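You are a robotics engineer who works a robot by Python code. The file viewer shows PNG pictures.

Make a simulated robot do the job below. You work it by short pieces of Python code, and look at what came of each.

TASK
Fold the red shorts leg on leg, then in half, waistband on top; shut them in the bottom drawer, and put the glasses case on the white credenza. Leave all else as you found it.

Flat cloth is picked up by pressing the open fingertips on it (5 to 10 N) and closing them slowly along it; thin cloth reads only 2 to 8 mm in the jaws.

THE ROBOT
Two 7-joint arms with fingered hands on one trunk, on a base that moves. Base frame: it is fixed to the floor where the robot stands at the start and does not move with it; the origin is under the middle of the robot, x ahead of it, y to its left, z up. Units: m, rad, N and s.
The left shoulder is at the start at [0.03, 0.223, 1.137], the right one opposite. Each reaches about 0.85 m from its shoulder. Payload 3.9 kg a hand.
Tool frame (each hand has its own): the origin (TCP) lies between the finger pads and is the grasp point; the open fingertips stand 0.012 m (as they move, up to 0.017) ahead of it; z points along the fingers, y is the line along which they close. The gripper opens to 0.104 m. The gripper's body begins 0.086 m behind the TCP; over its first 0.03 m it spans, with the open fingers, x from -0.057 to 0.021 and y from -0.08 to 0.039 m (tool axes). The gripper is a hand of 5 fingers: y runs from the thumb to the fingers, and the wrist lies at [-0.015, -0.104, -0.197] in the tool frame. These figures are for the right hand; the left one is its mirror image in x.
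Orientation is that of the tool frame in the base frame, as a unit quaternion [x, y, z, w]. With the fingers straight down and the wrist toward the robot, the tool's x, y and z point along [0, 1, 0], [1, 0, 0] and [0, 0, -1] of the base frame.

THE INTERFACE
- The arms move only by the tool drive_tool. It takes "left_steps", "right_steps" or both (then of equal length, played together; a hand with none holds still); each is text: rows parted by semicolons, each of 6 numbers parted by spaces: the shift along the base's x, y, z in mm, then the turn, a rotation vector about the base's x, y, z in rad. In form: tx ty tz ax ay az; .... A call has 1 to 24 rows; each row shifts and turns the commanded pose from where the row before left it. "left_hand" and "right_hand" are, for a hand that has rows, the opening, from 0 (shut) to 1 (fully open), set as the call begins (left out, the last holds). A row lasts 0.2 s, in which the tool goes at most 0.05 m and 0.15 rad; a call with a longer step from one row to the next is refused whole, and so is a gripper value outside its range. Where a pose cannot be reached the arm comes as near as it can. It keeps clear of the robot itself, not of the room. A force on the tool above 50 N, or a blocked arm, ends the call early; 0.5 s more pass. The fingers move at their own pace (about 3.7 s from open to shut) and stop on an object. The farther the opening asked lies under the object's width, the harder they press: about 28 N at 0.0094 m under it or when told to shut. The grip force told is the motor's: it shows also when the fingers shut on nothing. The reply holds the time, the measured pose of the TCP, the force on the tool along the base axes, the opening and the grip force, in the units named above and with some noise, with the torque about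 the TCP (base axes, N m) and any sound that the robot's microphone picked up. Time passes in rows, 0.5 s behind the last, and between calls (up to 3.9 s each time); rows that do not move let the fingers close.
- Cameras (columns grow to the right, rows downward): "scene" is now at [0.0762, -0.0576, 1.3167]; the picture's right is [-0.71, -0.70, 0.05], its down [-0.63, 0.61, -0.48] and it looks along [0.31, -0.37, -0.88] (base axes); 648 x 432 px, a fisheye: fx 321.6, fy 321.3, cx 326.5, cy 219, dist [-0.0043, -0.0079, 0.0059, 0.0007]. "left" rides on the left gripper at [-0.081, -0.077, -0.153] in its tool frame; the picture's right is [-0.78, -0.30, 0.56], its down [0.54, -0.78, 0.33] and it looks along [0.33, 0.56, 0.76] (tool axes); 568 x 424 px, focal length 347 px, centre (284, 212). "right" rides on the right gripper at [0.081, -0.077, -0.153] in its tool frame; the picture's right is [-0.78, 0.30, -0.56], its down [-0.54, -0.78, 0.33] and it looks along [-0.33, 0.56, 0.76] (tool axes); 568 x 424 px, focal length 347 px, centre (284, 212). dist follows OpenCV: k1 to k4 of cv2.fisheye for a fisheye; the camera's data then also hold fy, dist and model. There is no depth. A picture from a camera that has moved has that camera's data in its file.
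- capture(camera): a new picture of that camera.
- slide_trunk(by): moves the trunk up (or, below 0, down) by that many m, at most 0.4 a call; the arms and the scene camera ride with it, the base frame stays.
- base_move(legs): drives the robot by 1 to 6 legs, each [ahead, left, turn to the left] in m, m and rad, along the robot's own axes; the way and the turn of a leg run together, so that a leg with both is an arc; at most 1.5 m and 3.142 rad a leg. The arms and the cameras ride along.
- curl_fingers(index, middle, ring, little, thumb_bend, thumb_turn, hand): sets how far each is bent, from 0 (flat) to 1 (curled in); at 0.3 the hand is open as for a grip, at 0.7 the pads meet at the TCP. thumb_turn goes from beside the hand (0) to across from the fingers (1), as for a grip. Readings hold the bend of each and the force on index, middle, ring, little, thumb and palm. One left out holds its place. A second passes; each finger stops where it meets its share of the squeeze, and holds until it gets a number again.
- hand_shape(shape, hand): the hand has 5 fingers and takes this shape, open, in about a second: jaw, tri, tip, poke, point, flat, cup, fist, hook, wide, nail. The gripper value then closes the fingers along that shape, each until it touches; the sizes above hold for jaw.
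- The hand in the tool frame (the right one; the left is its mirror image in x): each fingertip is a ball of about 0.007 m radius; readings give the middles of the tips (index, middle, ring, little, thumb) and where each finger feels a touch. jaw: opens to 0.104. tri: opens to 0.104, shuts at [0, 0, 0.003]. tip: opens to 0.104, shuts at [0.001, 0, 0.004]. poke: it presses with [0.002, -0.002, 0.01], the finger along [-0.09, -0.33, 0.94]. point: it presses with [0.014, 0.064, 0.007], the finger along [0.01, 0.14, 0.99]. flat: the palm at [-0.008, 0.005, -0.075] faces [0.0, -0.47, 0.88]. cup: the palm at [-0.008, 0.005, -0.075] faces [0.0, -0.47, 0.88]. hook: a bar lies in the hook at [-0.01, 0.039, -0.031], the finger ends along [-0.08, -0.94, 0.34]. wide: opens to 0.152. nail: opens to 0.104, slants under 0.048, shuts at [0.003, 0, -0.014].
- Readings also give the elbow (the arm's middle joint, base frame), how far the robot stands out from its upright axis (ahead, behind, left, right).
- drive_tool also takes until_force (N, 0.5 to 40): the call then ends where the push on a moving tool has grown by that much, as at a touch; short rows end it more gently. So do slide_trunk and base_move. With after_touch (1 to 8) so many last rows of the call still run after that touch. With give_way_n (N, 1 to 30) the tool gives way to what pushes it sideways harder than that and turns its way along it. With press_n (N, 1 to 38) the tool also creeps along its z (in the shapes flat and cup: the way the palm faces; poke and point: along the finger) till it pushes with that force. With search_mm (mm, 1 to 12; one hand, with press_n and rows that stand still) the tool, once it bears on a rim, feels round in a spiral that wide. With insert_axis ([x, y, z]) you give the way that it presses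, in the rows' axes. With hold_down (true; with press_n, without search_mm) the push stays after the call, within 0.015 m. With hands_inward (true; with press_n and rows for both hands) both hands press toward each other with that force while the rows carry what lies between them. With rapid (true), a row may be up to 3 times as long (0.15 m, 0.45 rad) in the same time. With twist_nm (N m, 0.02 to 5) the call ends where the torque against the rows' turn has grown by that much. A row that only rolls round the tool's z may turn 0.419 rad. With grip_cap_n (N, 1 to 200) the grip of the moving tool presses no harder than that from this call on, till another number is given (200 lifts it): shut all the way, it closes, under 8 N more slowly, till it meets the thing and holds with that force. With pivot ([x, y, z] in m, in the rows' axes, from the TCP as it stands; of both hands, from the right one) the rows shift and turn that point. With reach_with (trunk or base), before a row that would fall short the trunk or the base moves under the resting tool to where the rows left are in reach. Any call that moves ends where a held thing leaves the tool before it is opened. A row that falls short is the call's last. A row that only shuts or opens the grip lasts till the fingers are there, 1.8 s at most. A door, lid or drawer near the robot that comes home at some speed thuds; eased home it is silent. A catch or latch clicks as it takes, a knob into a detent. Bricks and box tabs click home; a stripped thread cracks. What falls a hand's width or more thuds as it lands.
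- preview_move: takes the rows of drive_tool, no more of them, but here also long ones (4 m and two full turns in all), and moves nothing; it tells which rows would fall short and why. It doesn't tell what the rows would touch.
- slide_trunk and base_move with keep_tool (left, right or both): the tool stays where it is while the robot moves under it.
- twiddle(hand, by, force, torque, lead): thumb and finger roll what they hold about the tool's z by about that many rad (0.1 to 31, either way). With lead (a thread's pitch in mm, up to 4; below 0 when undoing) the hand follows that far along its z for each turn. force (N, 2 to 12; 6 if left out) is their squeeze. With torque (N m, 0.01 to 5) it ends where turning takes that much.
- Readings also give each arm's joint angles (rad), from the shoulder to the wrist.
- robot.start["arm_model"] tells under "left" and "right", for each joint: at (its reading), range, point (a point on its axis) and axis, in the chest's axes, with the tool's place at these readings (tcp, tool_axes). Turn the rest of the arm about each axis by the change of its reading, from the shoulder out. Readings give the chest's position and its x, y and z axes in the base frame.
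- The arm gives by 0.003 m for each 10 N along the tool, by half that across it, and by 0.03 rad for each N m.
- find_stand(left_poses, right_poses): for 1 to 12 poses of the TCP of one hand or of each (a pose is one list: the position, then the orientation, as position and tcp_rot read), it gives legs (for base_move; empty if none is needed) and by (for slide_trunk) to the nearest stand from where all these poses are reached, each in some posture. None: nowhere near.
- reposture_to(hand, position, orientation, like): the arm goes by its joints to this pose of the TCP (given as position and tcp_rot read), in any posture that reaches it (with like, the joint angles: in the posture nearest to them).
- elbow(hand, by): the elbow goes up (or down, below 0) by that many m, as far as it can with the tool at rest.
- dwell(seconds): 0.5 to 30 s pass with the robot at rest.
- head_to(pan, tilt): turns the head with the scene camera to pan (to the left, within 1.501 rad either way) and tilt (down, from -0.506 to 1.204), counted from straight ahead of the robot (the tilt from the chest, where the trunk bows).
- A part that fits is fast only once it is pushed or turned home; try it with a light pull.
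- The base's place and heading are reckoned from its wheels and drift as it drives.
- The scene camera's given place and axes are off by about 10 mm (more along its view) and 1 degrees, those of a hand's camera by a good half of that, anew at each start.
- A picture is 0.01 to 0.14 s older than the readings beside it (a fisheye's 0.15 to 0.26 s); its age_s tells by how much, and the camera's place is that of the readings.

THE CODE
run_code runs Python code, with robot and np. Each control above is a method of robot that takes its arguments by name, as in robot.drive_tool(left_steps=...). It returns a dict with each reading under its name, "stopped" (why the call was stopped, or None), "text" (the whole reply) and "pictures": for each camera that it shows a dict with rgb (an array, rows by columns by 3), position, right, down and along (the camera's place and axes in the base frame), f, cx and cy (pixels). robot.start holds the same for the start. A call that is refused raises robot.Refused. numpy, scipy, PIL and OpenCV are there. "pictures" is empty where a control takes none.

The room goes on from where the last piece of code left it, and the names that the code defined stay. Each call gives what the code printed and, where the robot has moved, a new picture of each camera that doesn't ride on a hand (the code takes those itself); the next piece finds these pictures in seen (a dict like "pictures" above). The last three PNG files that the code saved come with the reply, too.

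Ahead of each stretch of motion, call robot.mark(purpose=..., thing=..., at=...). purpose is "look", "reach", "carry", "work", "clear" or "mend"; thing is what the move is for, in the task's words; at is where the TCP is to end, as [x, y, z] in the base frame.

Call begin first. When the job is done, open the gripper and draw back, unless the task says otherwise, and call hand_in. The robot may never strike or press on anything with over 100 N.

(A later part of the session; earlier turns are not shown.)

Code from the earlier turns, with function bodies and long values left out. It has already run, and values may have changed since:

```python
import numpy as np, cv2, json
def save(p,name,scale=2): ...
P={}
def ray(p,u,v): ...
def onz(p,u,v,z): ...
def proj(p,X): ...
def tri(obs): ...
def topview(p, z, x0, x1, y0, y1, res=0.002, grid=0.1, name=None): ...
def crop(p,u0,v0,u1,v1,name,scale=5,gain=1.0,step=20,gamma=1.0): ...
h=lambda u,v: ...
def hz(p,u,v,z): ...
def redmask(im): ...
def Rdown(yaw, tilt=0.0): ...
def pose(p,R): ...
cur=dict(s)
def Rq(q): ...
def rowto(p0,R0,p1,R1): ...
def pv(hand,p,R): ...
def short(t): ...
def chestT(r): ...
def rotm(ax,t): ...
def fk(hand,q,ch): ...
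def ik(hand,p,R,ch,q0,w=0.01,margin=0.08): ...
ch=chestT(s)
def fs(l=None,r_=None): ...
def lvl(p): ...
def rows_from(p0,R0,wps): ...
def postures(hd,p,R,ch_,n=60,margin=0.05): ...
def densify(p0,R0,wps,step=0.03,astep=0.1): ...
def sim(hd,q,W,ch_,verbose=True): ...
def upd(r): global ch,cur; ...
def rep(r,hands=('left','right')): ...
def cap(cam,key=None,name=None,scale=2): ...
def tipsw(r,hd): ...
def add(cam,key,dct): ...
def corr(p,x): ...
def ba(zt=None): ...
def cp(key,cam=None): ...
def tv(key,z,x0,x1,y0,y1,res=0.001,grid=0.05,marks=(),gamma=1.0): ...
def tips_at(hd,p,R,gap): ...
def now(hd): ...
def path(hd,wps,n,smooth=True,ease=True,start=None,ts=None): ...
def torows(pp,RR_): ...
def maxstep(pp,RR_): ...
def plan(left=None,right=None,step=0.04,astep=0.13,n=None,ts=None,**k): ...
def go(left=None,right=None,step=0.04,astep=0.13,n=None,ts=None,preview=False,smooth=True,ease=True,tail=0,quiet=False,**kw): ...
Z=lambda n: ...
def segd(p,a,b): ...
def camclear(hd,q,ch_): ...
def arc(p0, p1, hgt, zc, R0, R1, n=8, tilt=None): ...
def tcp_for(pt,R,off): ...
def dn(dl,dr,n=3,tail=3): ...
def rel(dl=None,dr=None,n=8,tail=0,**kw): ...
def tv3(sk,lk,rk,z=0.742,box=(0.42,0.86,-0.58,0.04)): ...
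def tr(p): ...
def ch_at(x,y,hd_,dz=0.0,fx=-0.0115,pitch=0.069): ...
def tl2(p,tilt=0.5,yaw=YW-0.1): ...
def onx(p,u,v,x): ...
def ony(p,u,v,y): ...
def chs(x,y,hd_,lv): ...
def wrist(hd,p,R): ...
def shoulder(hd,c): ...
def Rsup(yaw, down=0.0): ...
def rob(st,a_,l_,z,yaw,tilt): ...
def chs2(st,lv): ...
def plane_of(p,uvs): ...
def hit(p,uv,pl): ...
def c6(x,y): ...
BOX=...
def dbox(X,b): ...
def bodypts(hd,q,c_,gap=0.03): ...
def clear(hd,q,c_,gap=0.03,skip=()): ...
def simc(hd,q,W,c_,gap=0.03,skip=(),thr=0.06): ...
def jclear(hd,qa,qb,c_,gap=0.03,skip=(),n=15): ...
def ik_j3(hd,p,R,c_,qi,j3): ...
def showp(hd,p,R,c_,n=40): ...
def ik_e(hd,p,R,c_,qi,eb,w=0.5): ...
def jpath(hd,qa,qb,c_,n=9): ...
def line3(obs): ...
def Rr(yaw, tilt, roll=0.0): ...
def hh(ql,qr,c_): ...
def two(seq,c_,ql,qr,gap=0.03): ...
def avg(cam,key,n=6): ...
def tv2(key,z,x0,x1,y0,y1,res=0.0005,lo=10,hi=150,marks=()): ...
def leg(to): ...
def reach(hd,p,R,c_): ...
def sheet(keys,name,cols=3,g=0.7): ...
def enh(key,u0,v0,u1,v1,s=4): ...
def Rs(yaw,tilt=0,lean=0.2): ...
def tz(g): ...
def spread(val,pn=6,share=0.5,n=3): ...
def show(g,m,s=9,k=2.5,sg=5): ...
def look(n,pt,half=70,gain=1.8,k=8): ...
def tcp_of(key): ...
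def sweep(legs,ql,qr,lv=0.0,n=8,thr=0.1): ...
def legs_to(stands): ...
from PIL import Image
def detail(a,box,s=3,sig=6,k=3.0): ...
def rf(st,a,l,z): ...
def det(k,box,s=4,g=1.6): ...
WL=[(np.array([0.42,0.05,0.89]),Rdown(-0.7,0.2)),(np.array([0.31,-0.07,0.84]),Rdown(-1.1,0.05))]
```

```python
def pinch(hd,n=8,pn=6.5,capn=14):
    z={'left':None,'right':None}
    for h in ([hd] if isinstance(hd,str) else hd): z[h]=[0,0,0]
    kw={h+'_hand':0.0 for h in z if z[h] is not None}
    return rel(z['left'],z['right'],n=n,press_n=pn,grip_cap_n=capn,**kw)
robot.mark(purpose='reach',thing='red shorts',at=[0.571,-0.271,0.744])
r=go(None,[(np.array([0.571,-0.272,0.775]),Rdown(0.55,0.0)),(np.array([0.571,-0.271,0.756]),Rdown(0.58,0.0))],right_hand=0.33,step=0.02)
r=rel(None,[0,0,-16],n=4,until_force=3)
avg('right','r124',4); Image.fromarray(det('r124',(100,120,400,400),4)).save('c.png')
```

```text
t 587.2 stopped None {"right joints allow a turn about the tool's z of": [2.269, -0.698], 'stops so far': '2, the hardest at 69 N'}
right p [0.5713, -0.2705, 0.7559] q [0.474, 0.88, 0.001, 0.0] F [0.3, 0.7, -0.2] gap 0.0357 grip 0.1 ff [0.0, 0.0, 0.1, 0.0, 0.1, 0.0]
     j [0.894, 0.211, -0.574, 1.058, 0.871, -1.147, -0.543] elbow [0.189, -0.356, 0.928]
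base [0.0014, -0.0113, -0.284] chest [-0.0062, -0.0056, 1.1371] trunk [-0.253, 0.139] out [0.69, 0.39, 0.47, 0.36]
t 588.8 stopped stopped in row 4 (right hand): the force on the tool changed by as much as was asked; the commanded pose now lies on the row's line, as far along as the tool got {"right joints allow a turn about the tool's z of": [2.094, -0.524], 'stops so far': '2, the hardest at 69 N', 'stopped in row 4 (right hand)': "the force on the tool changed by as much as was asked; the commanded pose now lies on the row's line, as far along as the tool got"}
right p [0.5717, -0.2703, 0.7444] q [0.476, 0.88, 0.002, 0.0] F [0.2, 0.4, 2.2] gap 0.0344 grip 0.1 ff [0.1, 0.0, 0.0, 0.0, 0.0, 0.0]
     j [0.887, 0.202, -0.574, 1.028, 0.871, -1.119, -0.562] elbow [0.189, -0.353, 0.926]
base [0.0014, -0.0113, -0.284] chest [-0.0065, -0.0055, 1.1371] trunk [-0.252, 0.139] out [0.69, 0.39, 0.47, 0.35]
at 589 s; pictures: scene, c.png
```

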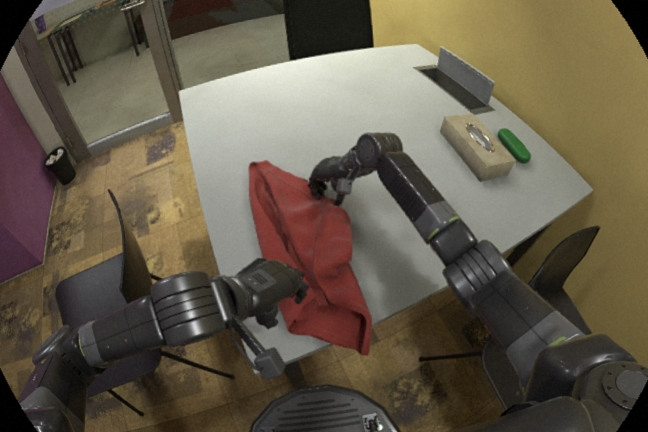

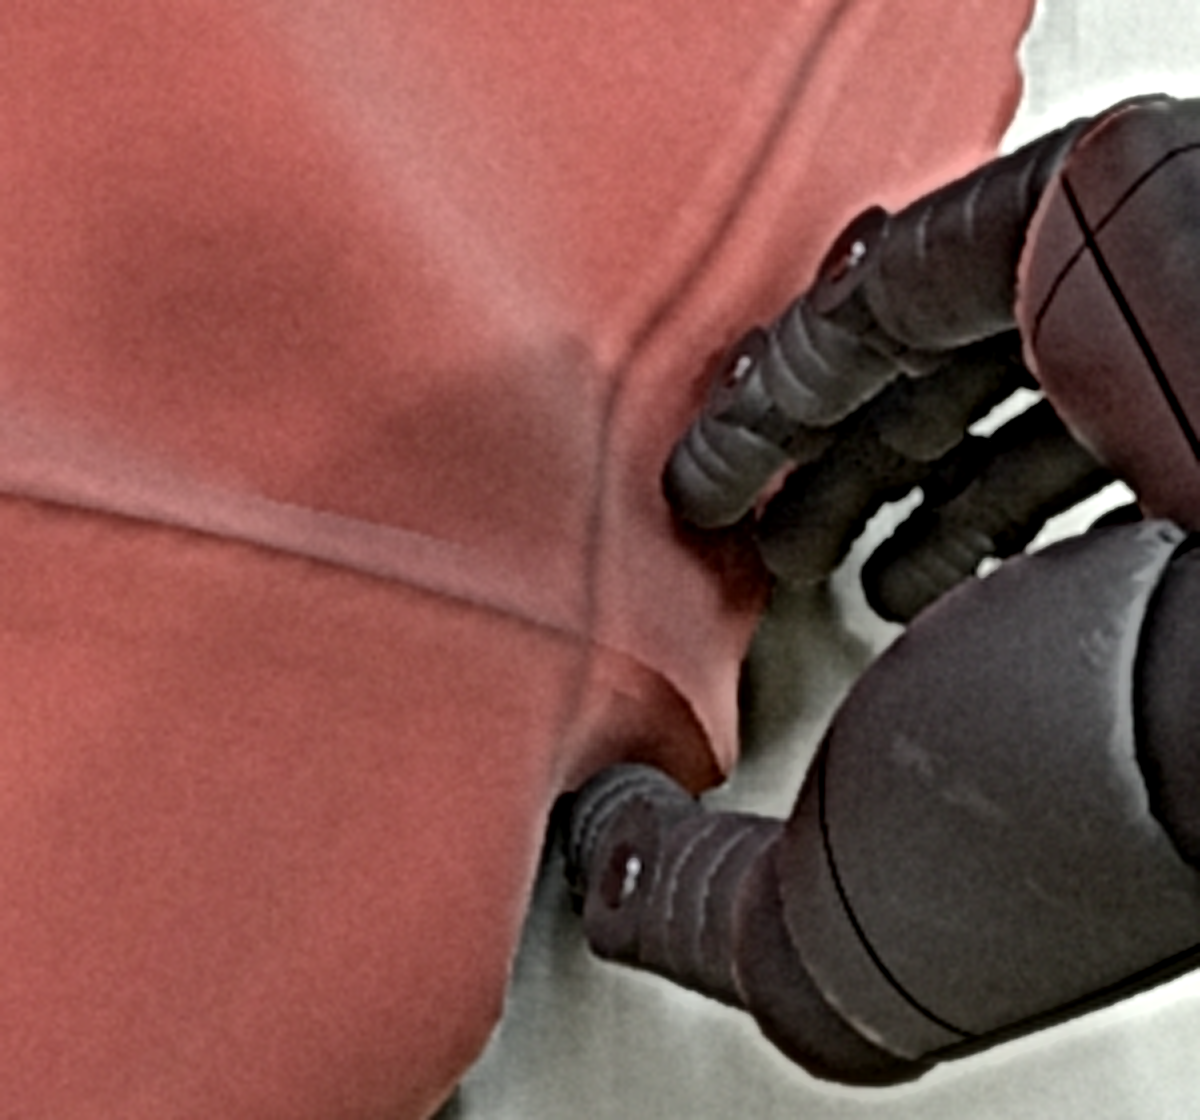

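```python
r=pinch('right')
robot.mark(purpose='mend',thing='red shorts',at=[0.60,-0.27,0.79])
r=go(None,[(np.array([0.575,-0.275,0.77]),Rdown(0.58,0.0)),(np.array([0.595,-0.275,0.795]),Rdown(0.55,0.05))],step=0.015)
avg('right','r125',4); avg('scene','s125',8); avg('left','l125',4)
Image.fromarray(det('r125',(0,60,400,424),3,1.3)).save('c.png')
Image.fromarray(det('s125',(230,120,400,370),4,1.2)).save('a.png')
Image.fromarray(det('l125',(168,0,568,424),2,1.3)).save('b.png')
```

```text
t 592.1 stopped None {'left_mean force': [0.03, 0.45, 0.08], 'right_mean force': [-0.42, 1.42, 6.19], 'right_touch': [None, None, None, None, [0.0021, -0.0161, 0.0137]], "right joints allow a turn about the tool's z of": [2.094, -0.524], 'stops so far': '2, the hardest at 69 N'}
right p [0.5714, -0.2699, 0.7428] q [0.475, 0.88, 0.001, 0.0] F [0.2, 1.5, 6.6] gap 0.0 grip 14.2 ff [0.0, 0.0, 0.0, 0.1, 4.2, 0.1]
     j [0.885, 0.201, -0.574, 1.023, 0.871, -1.115, -0.567] elbow [0.189, -0.352, 0.925]
base [0.0015, -0.0113, -0.284] chest [-0.0072, -0.0051, 1.1372] trunk [-0.252, 0.139] out [0.68, 0.39, 0.47, 0.35]
t 593.7 stopped None {"right joints allow a turn about the tool's z of": [2.094, -0.524], 'stops so far': '2, the hardest at 69 N'}
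right p [0.5949, -0.2756, 0.7913] q [0.487, 0.873, 0.02, 0.012] F [0.0, 1.0, -0.5] gap 0.0 grip 14.2 ff [0.0, 0.0, 0.0, 0.0, 0.0, 0.0]
     j [0.96, 0.195, -0.546, 1.021, 0.88, -1.148, -0.534] elbow [0.204, -0.356, 0.944]
base [0.0014, -0.0113, -0.284] chest [-0.0061, -0.0056, 1.1371] trunk [-0.252, 0.139] out [0.7, 0.39, 0.47, 0.35]
at 594 s; pictures: scene, c.png, a.png, b.png
```

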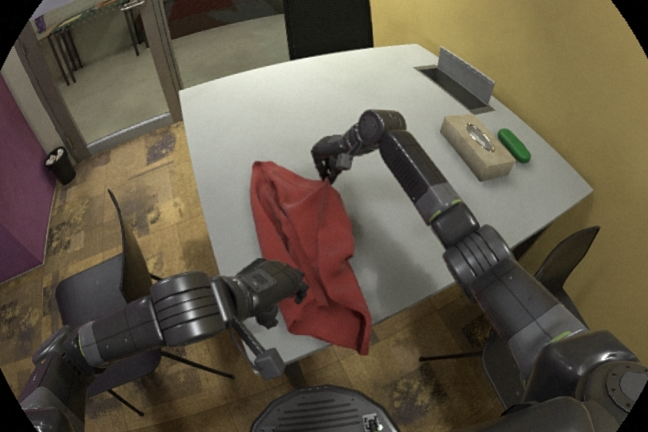

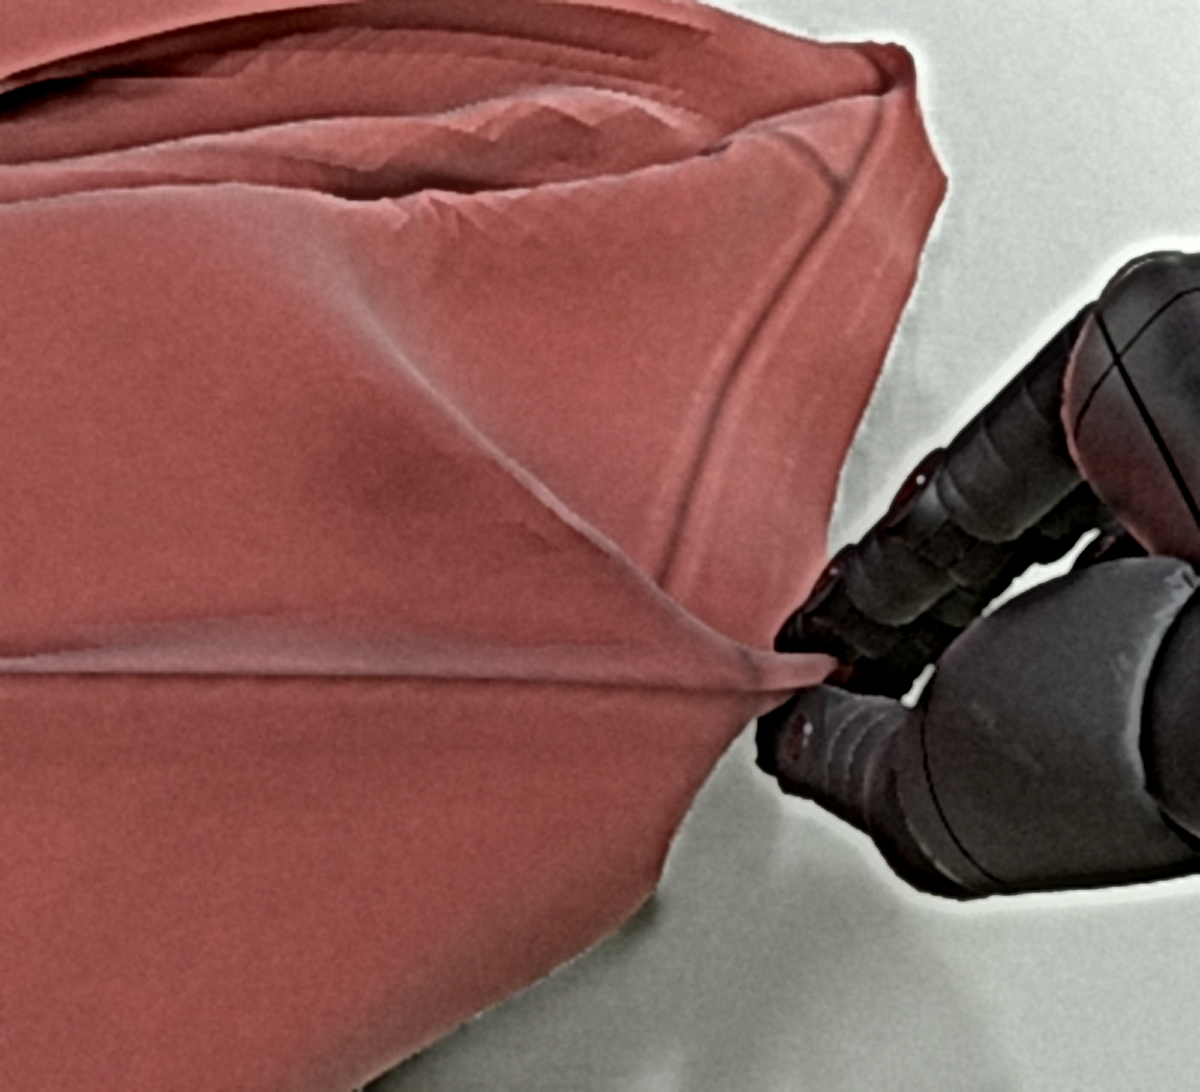

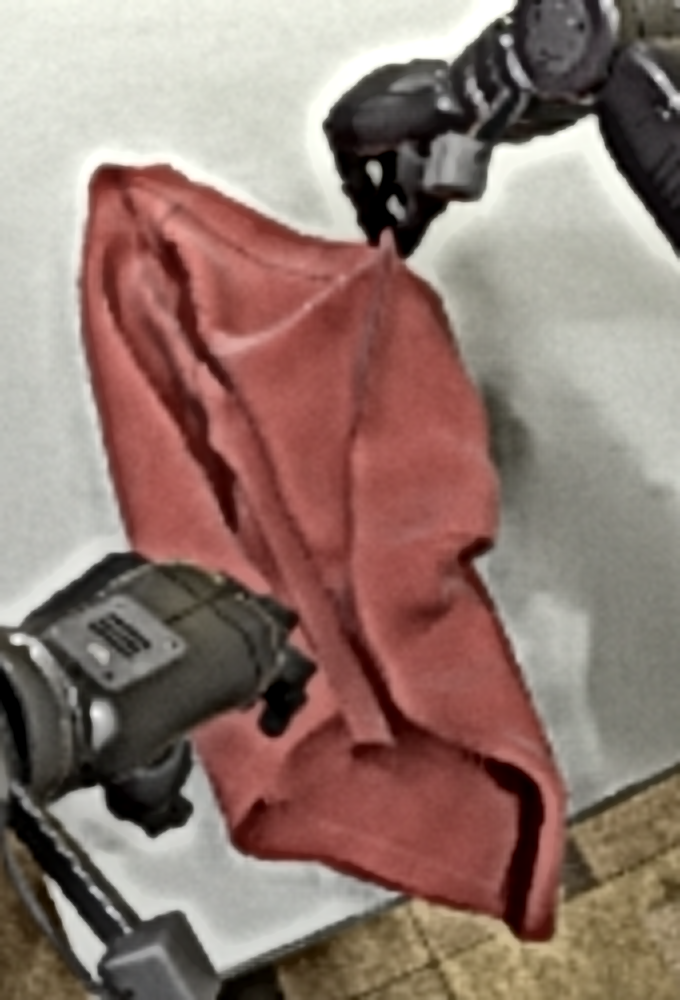

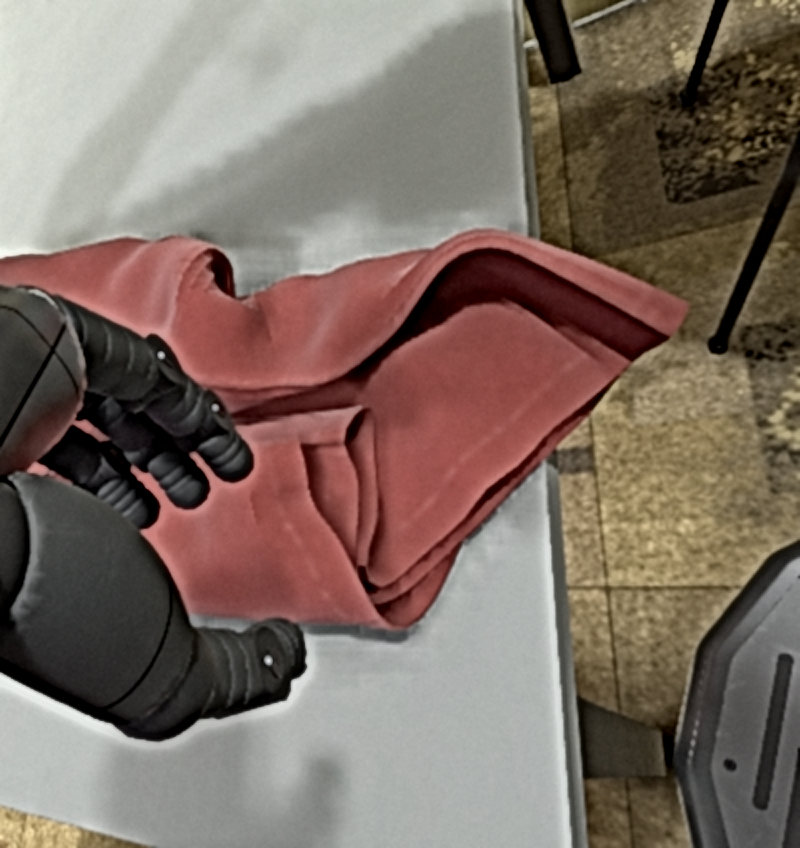

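```python
WR=[(np.array([0.65,-0.24,0.81]),Rdown(0.45,0.15)),(np.array([0.70,-0.205,0.782]),Rdown(0.38,0.25))]
simc('right',np.array(cur['right_joint angles']),WR,ch)
robot.mark(purpose='mend',thing='red shorts',at=[0.70,-0.205,0.782])
r=go(None,WR,step=0.02)
avg('right','r126',6); avg('scene','s126',10); avg('left','l126',6)
Image.fromarray(det('r126',(0,60,400,424),3,1.3)).save('c.png')
Image.fromarray(det('s126',(230,120,400,370),4,1.2)).save('a.png')
Image.fromarray(det('l126',(168,0,568,424),2,1.3)).save('b.png')
```

```text
[ 0.65 -0.24  0.81] [ 1.04  0.07 -0.54  0.84  0.82 -0.98 -0.47] err 0.0 elb [ 0.23 -0.32  0.96] {'table': (0.056, 'hand')}
    [ 0.7   -0.205  0.782] [ 1.18 -0.12 -0.48  0.36  0.89 -0.65 -0.67] err 0.0 elb [ 0.27 -0.27  1.01] {'table': (0.037, 'hand')}
t 596.2 stopped None {"right joints allow a turn about the tool's z of": [0.0, 0.0], 'stops so far': '2, the hardest at 69 N'}
right p [0.7006, -0.2053, 0.7819] q [0.557, 0.821, 0.102, 0.072] F [-0.5, 0.4, -0.1] gap 0.0 grip 14.0 ff [0.0, 0.1, 0.0, 0.0, 0.0, 0.0]
     j [1.194, -0.101, -0.642, 0.36, 1.012, -0.62, -0.628] elbow [0.268, -0.272, 1.008]
base [0.0014, -0.0113, -0.284] chest [-0.0058, -0.0053, 1.1368] trunk [-0.252, 0.139] out [0.77, 0.39, 0.47, 0.28]
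at 596 s; pictures: scene, c.png, a.png, b.png
```

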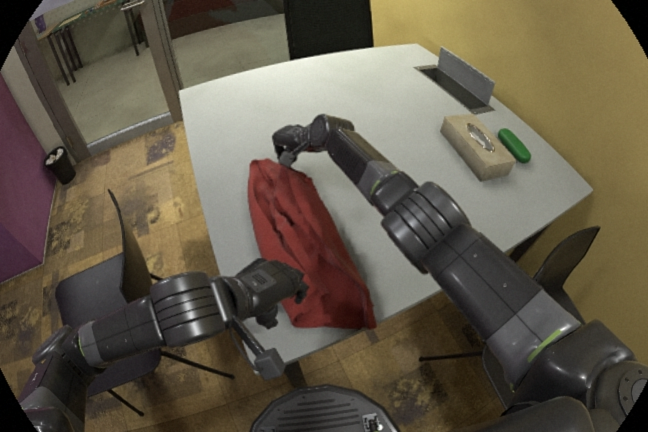

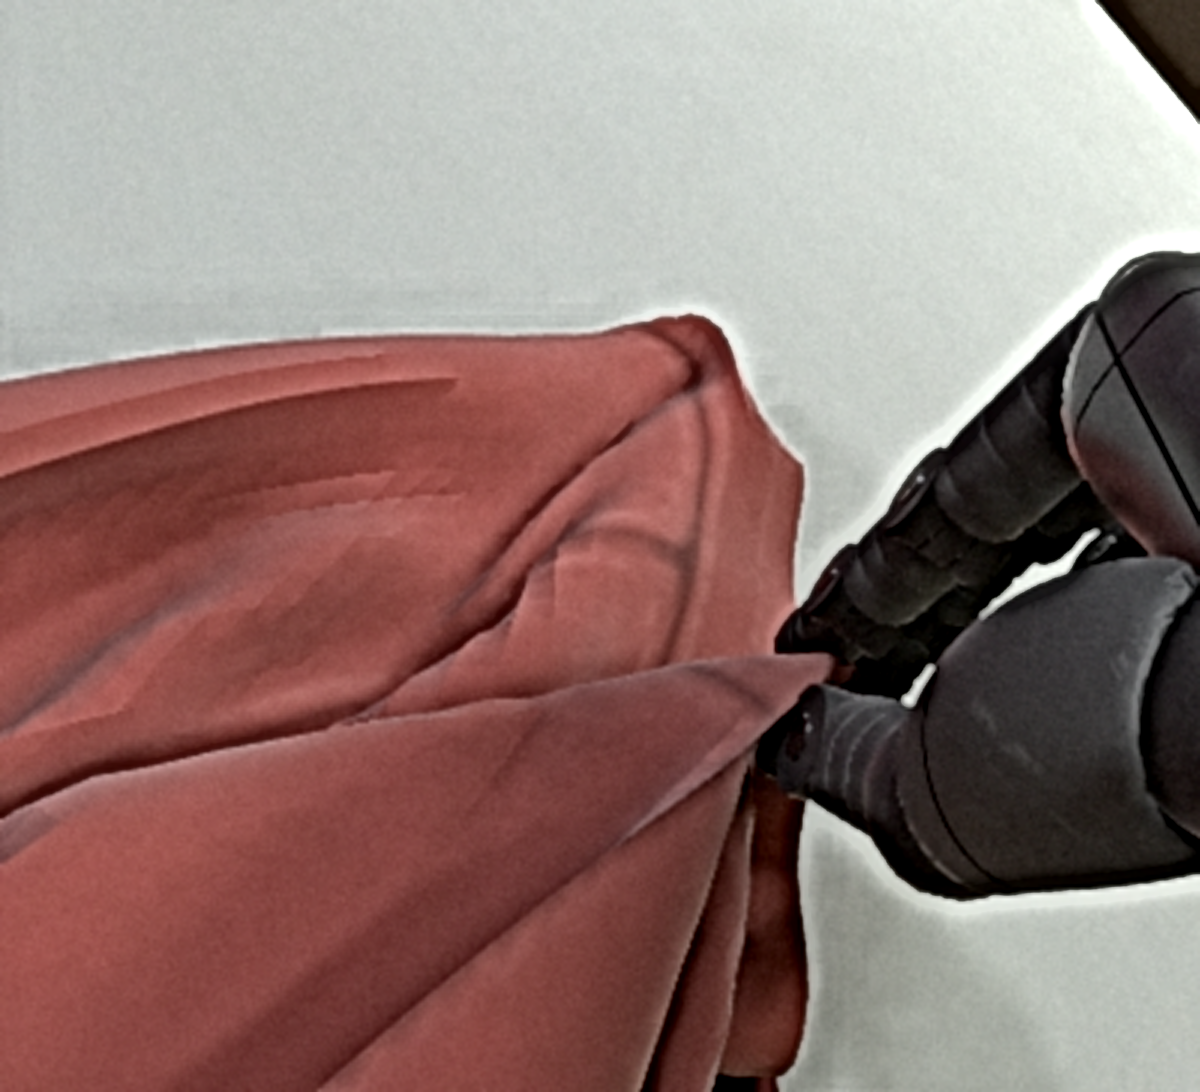

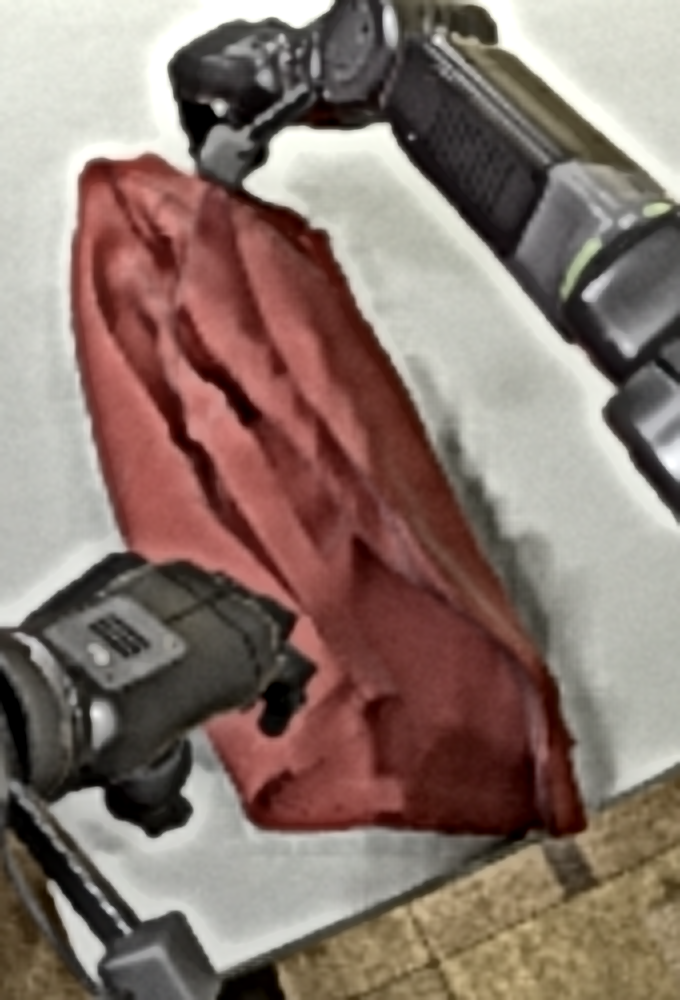

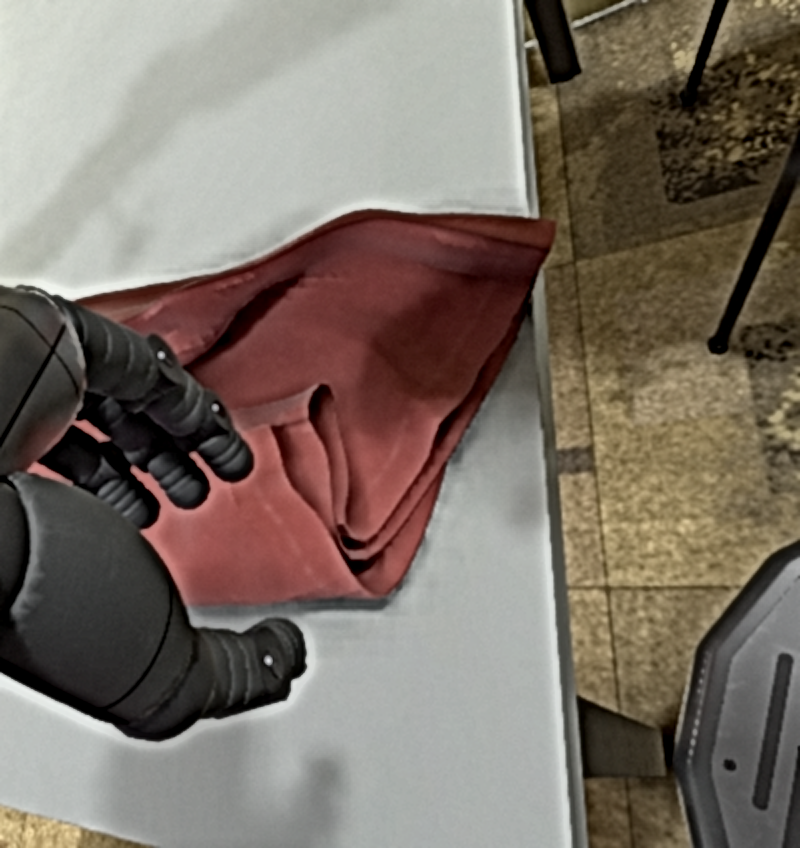

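```python
print('B',tri([(cp('r126'),263,417),(cp('s126'),311,178.5)]))
print('hem',tri([(cp('l126'),168+555/2,222/2),(cp('s126'),230+585/4,120+830/4)]))
Image.fromarray(np.hstack([tv2('s126',0.742,0.17,0.83,-0.36,-0.02,res=0.0006,lo=10,hi=170),tv2('l126',0.742,0.17,0.83,-0.36,-0.02,res=0.0006,lo=20,hi=150),tv2('r126',0.745,0.17,0.83,-0.36,-0.02,res=0.0006,lo=20,hi=170)])).save('a.png')
Image.fromarray(det('r126',(160,280,340,424),6,2.0)).save('b.png')
Image.fromarray(det('l126',(260,80,470,320),5,1.8)).save('c.png')
```

```text
B (array([ 0.6905, -0.2732,  0.6997]), [0.0005, 0.0005])
hem (array([ 0.2368, -0.2187,  0.7493]), [0.0018, 0.0018])
at 596 s; pictures: a.png, b.png, c.png
```

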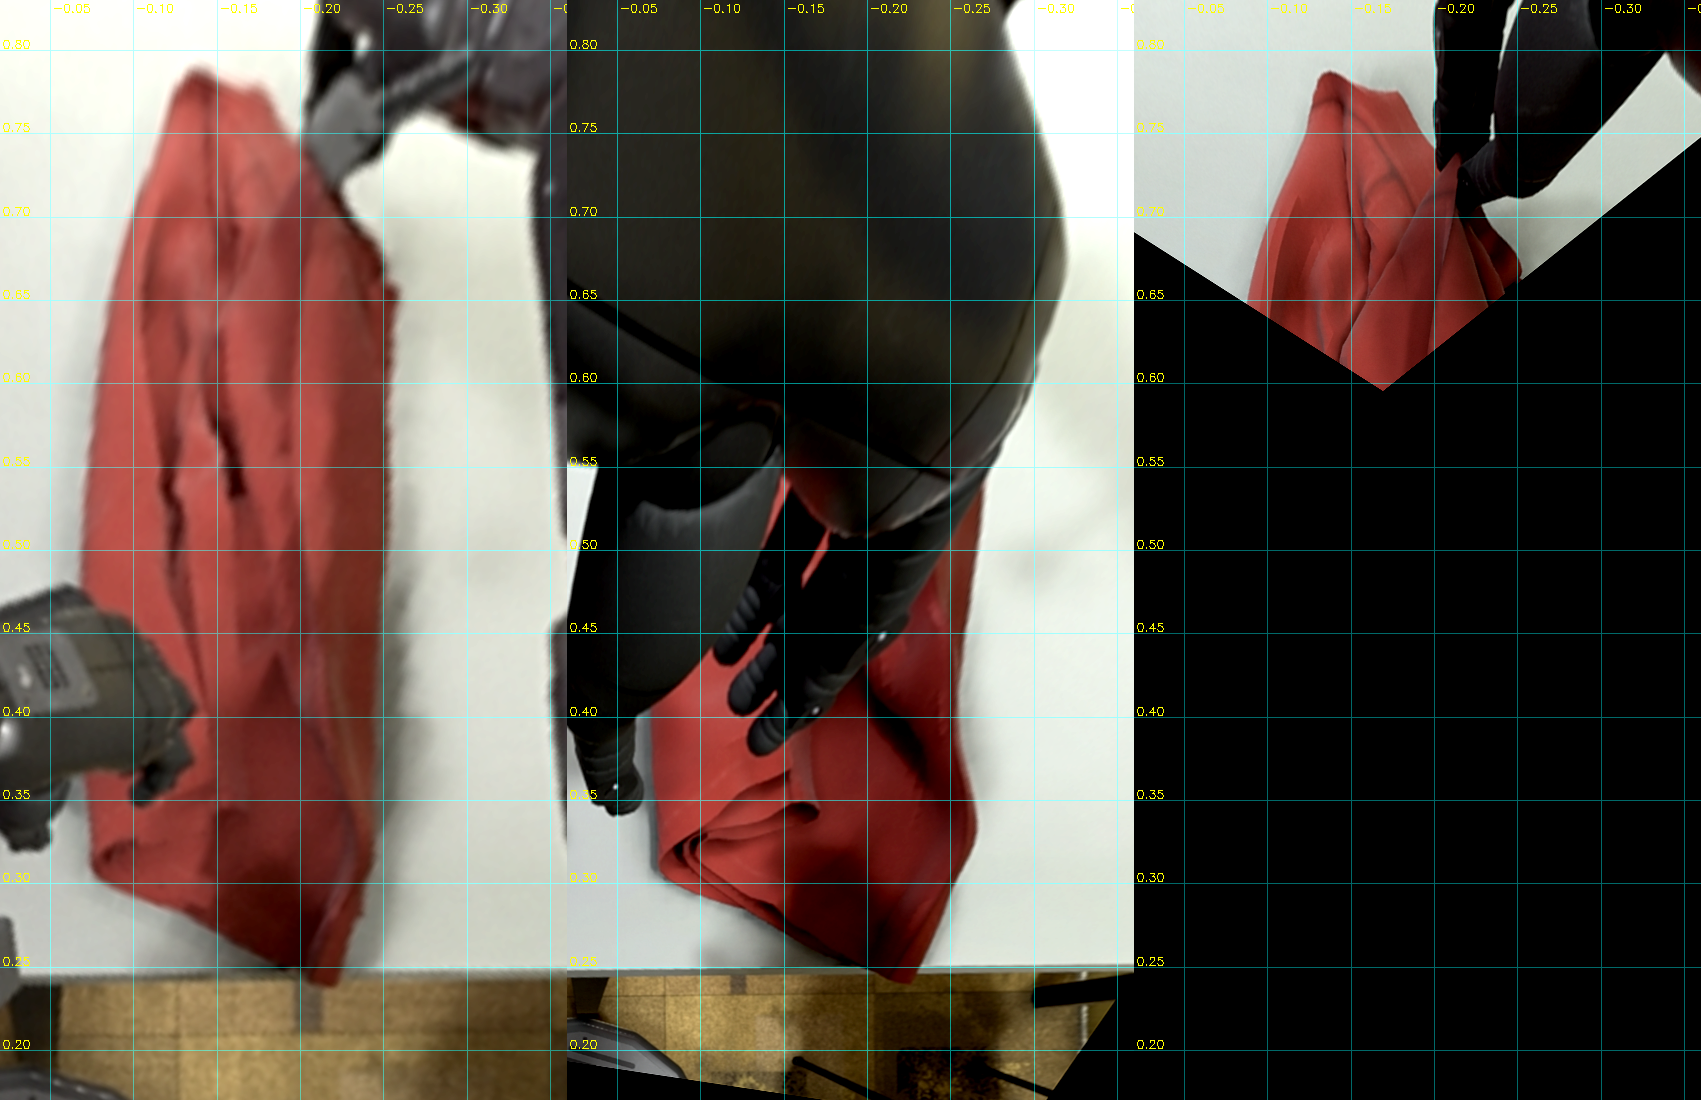

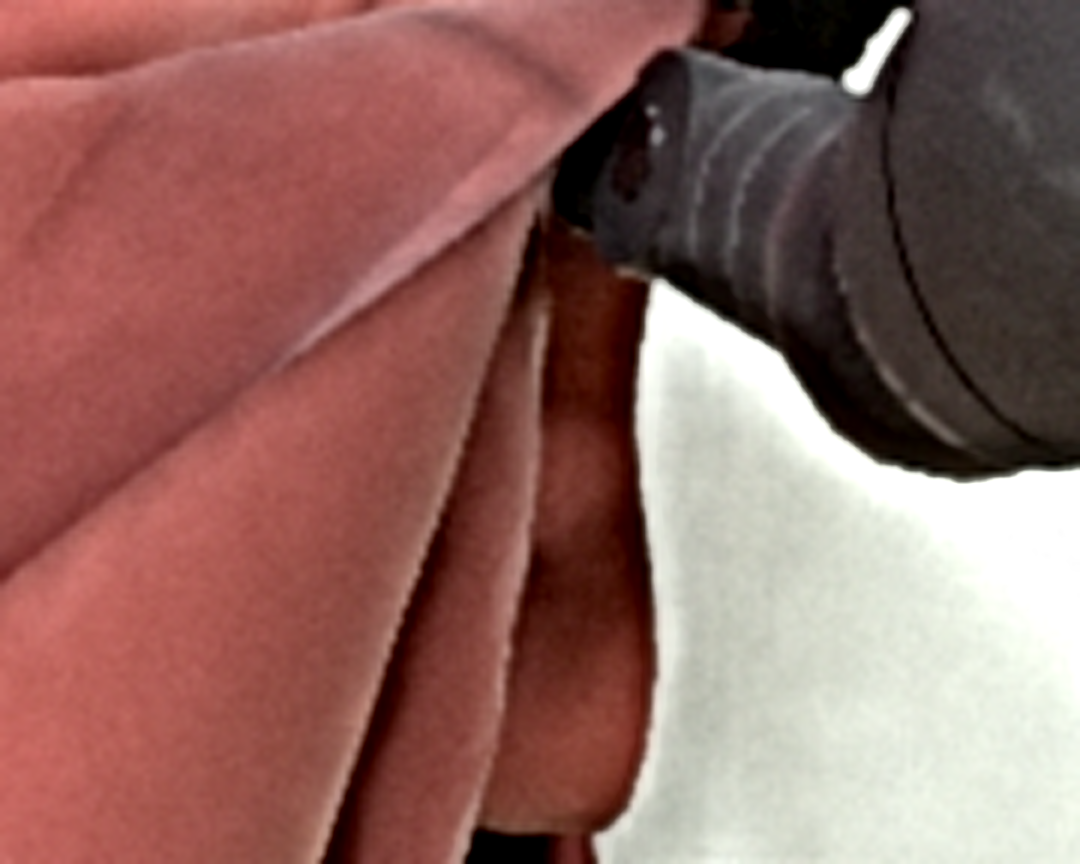

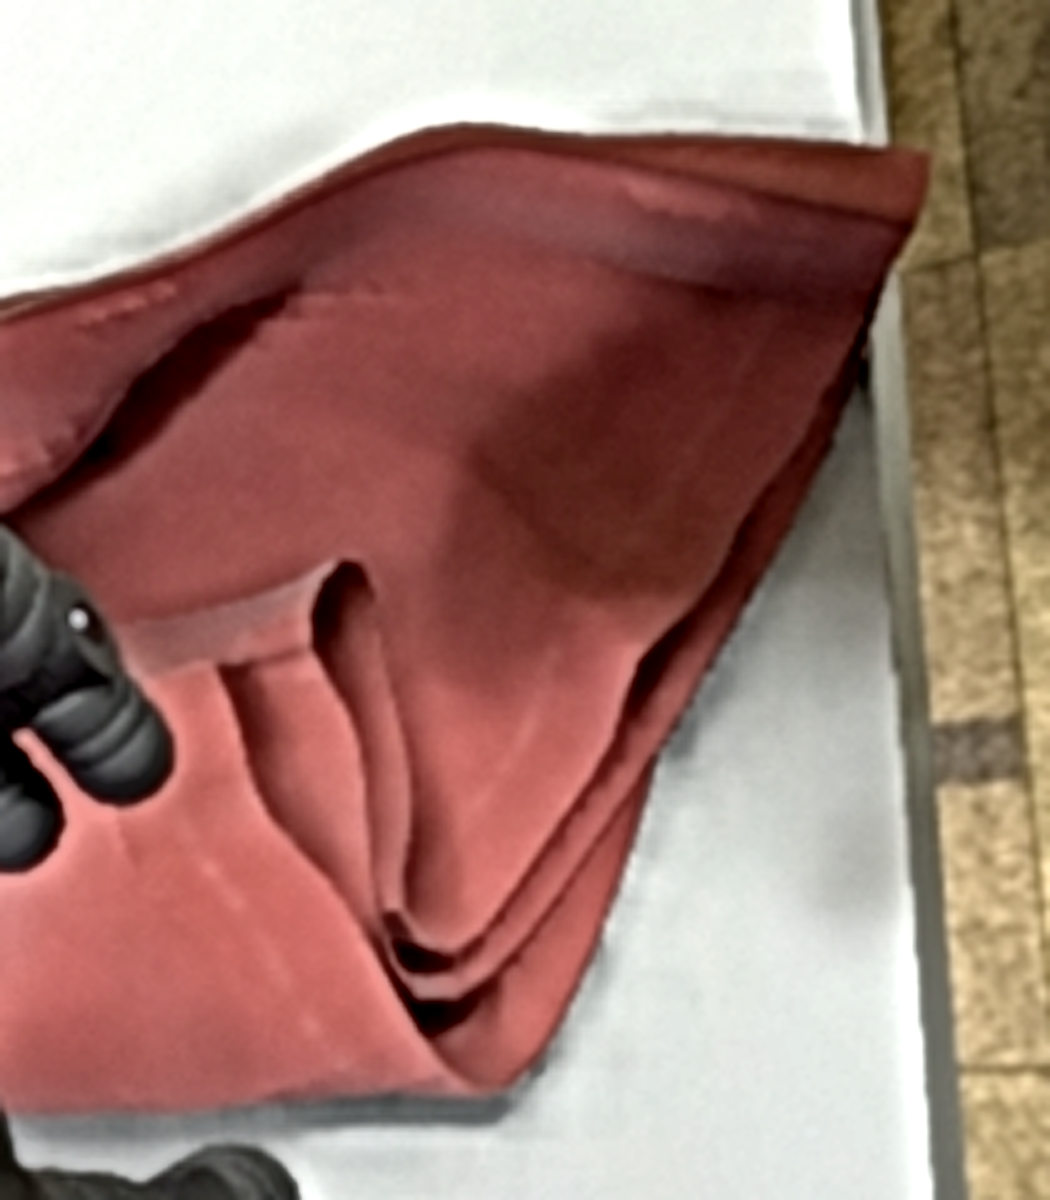

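```python
WR=[(np.array([0.70,-0.27,0.80]),Rdown(0.35,0.3)),(np.array([0.70,-0.345,0.81]),Rdown(0.25,0.33))]
WL=[(np.array([0.295,-0.12,0.83]),Rdown(-1.2,0.03)),(np.array([0.29,-0.19,0.82]),Rdown(-1.3,0.0))]
simc('right',np.array(cur['right_joint angles']),WR,ch); simc('left',np.array(cur['left_joint angles']),WL,ch)
robot.mark(purpose='reach',thing='red shorts',at=[0.29,-0.19,0.82])
r=go(WL,WR,step=0.02)
avg('right','r127',6); avg('scene','s127',10); avg('left','l127',6)
Image.fromarray(det('r127',(0,60,400,424),2,1.3)).save('b.png')
Image.fromarray(det('s127',(230,120,430,370),4,1.2)).save('a.png')
Image.fromarray(det('l127',(168,0,568,424),3,1.5)).save('c.png')
```

```text
[ 0.7  -0.27  0.8 ] [ 1.17  0.03 -0.58  0.46  1.09 -0.66 -0.71] err 0.0 elb [ 0.26 -0.31  1.  ] {'table': (0.043, 'hand')}
    [ 0.7   -0.345  0.81 ] [ 1.2   0.1  -0.53  0.41  1.14 -0.64 -0.77] err 0.0 elb [ 0.25 -0.34  1.01] {'table': (0.057, 'hand')}
    [ 0.295 -0.12   0.83 ] [ 0.75  0.44 -1.15  2.3   0.54 -1.45  0.55] err 0.0 elb [0.32 0.26 0.9 ] {'backL': (0.05, 'upper')}
    [ 0.29 -0.19  0.82] [ 0.82  0.23 -1.21  2.07  0.57 -1.43  0.46] err 0.0 elb [0.33 0.19 0.9 ] {'backL': (0.045, 'upper')}
t 598.7 stopped None {"left joints allow a turn about the tool's z of": [2.618, -0.873], "right joints allow a turn about the tool's z of": [0.0, 0.0], 'stops so far': '2, the hardest at 69 N'}
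left p [0.2899, -0.1912, 0.8198] q [0.991, 0.134, 0.002, -0.001] F [0.0, 0.5, -0.1] gap 0.0406 grip 0.0 ff [0.1, 0.1, 0.1, 0.0, 0.1, 0.1]
     j [0.817, 0.232, -1.199, 2.073, 0.569, -1.433, 0.457] elbow [0.325, 0.189, 0.902]
right p [0.6994, -0.3455, 0.809] q [0.605, 0.779, 0.132, 0.097] F [-0.4, 1.2, -1.2] gap 0.0 grip 14.1 ff [0.0, 0.0, 0.0, 0.0, 0.0, 0.0]
     j [1.201, 0.11, -0.581, 0.41, 1.183, -0.634, -0.757] elbow [0.251, -0.34, 1.01]
base [0.0014, -0.0113, -0.284] chest [-0.0057, -0.0064, 1.1368] trunk [-0.252, 0.139] out [0.81, 0.39, 0.35, 0.32]
at 599 s; pictures: scene, b.png, a.png, c.png
```

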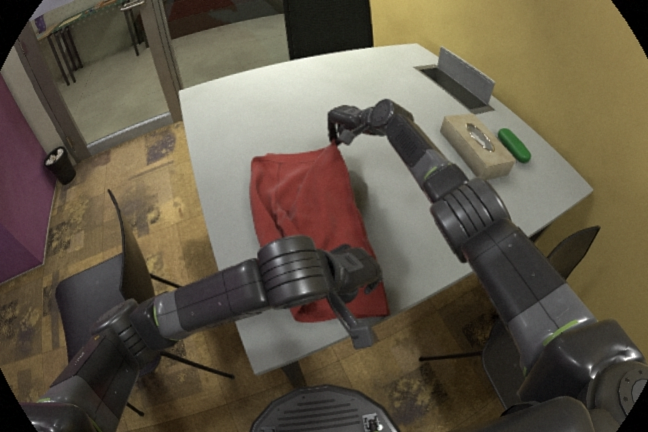

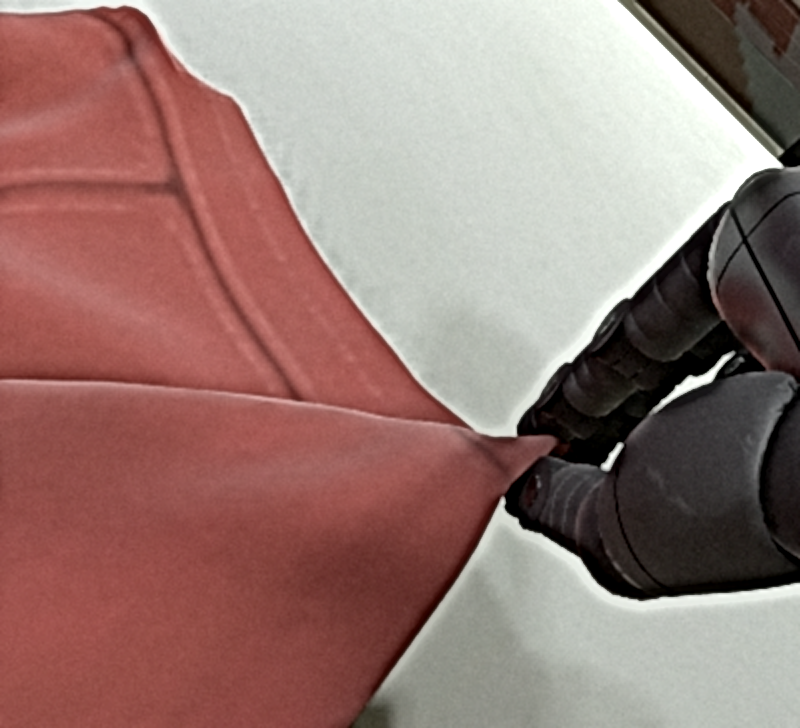

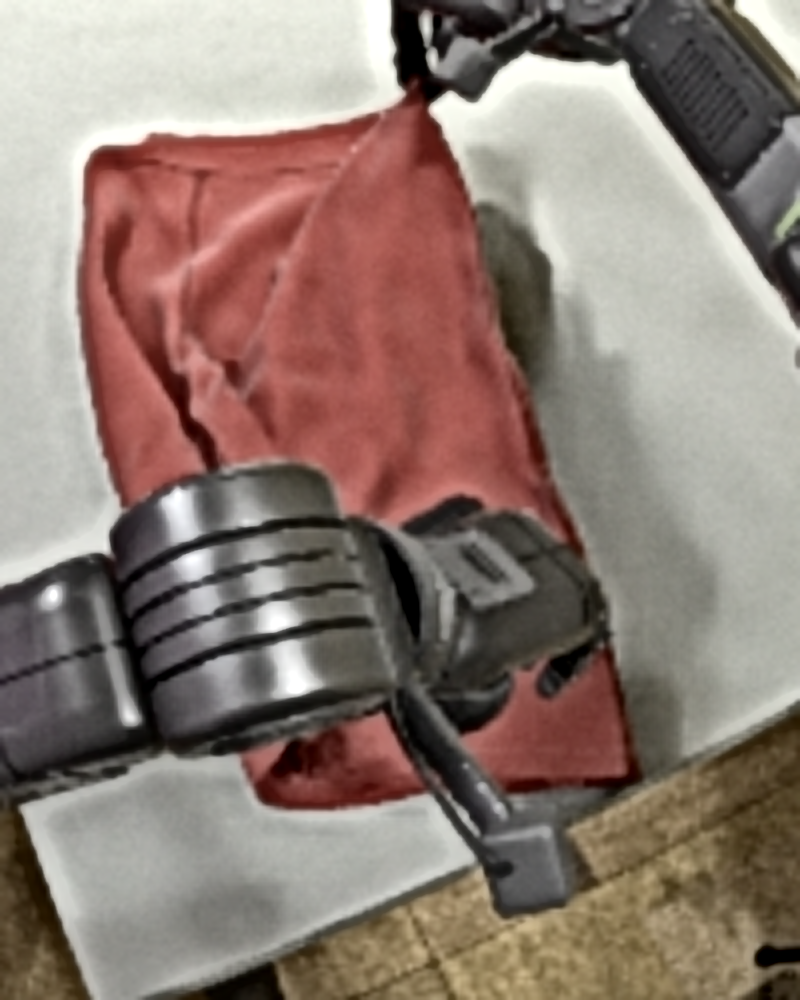

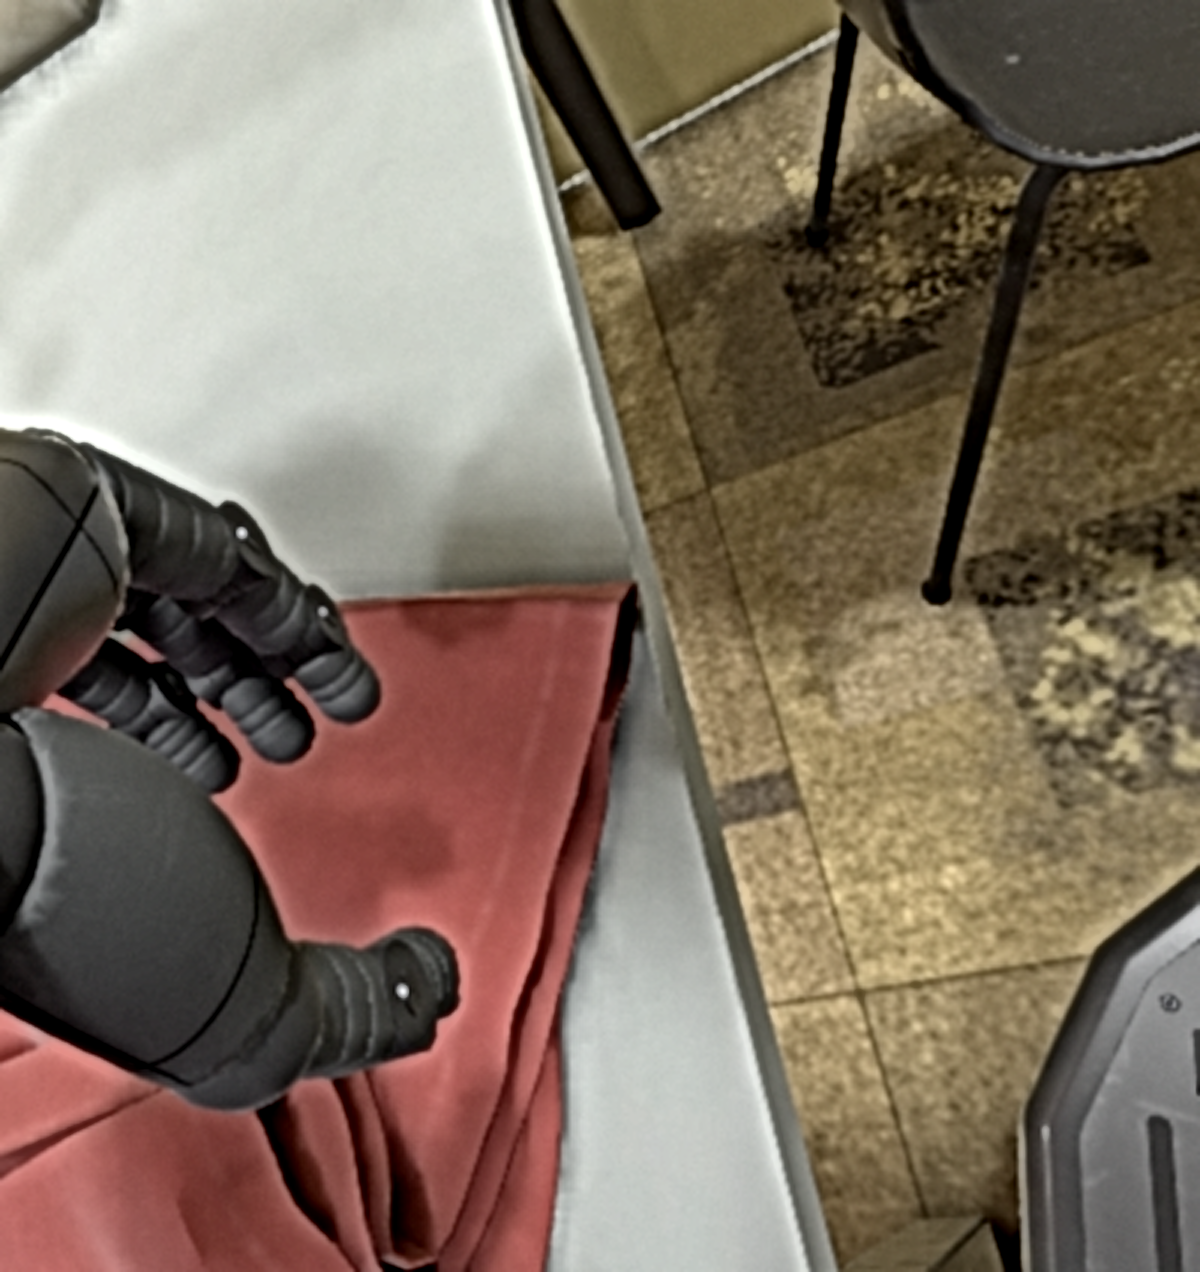

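```python
print('hem',tri([(cp('l127'),379.7,194.3),(cp('s127'),389.5,313.7)]))
Image.fromarray(np.hstack([tv2('s127',0.742,0.17,0.83,-0.42,-0.02,res=0.0007,lo=10,hi=170),tv2('l127',0.745,0.17,0.83,-0.42,-0.02,res=0.0007,lo=20,hi=150)])).save('a.png')
Image.fromarray(det('l127',(290,170,420,330),7,2.2)).save('c.png')
```

```text
hem (array([ 0.2507, -0.2596,  0.7401]), [0.0003, 0.0003])
at 599 s; pictures: a.png, c.png
```

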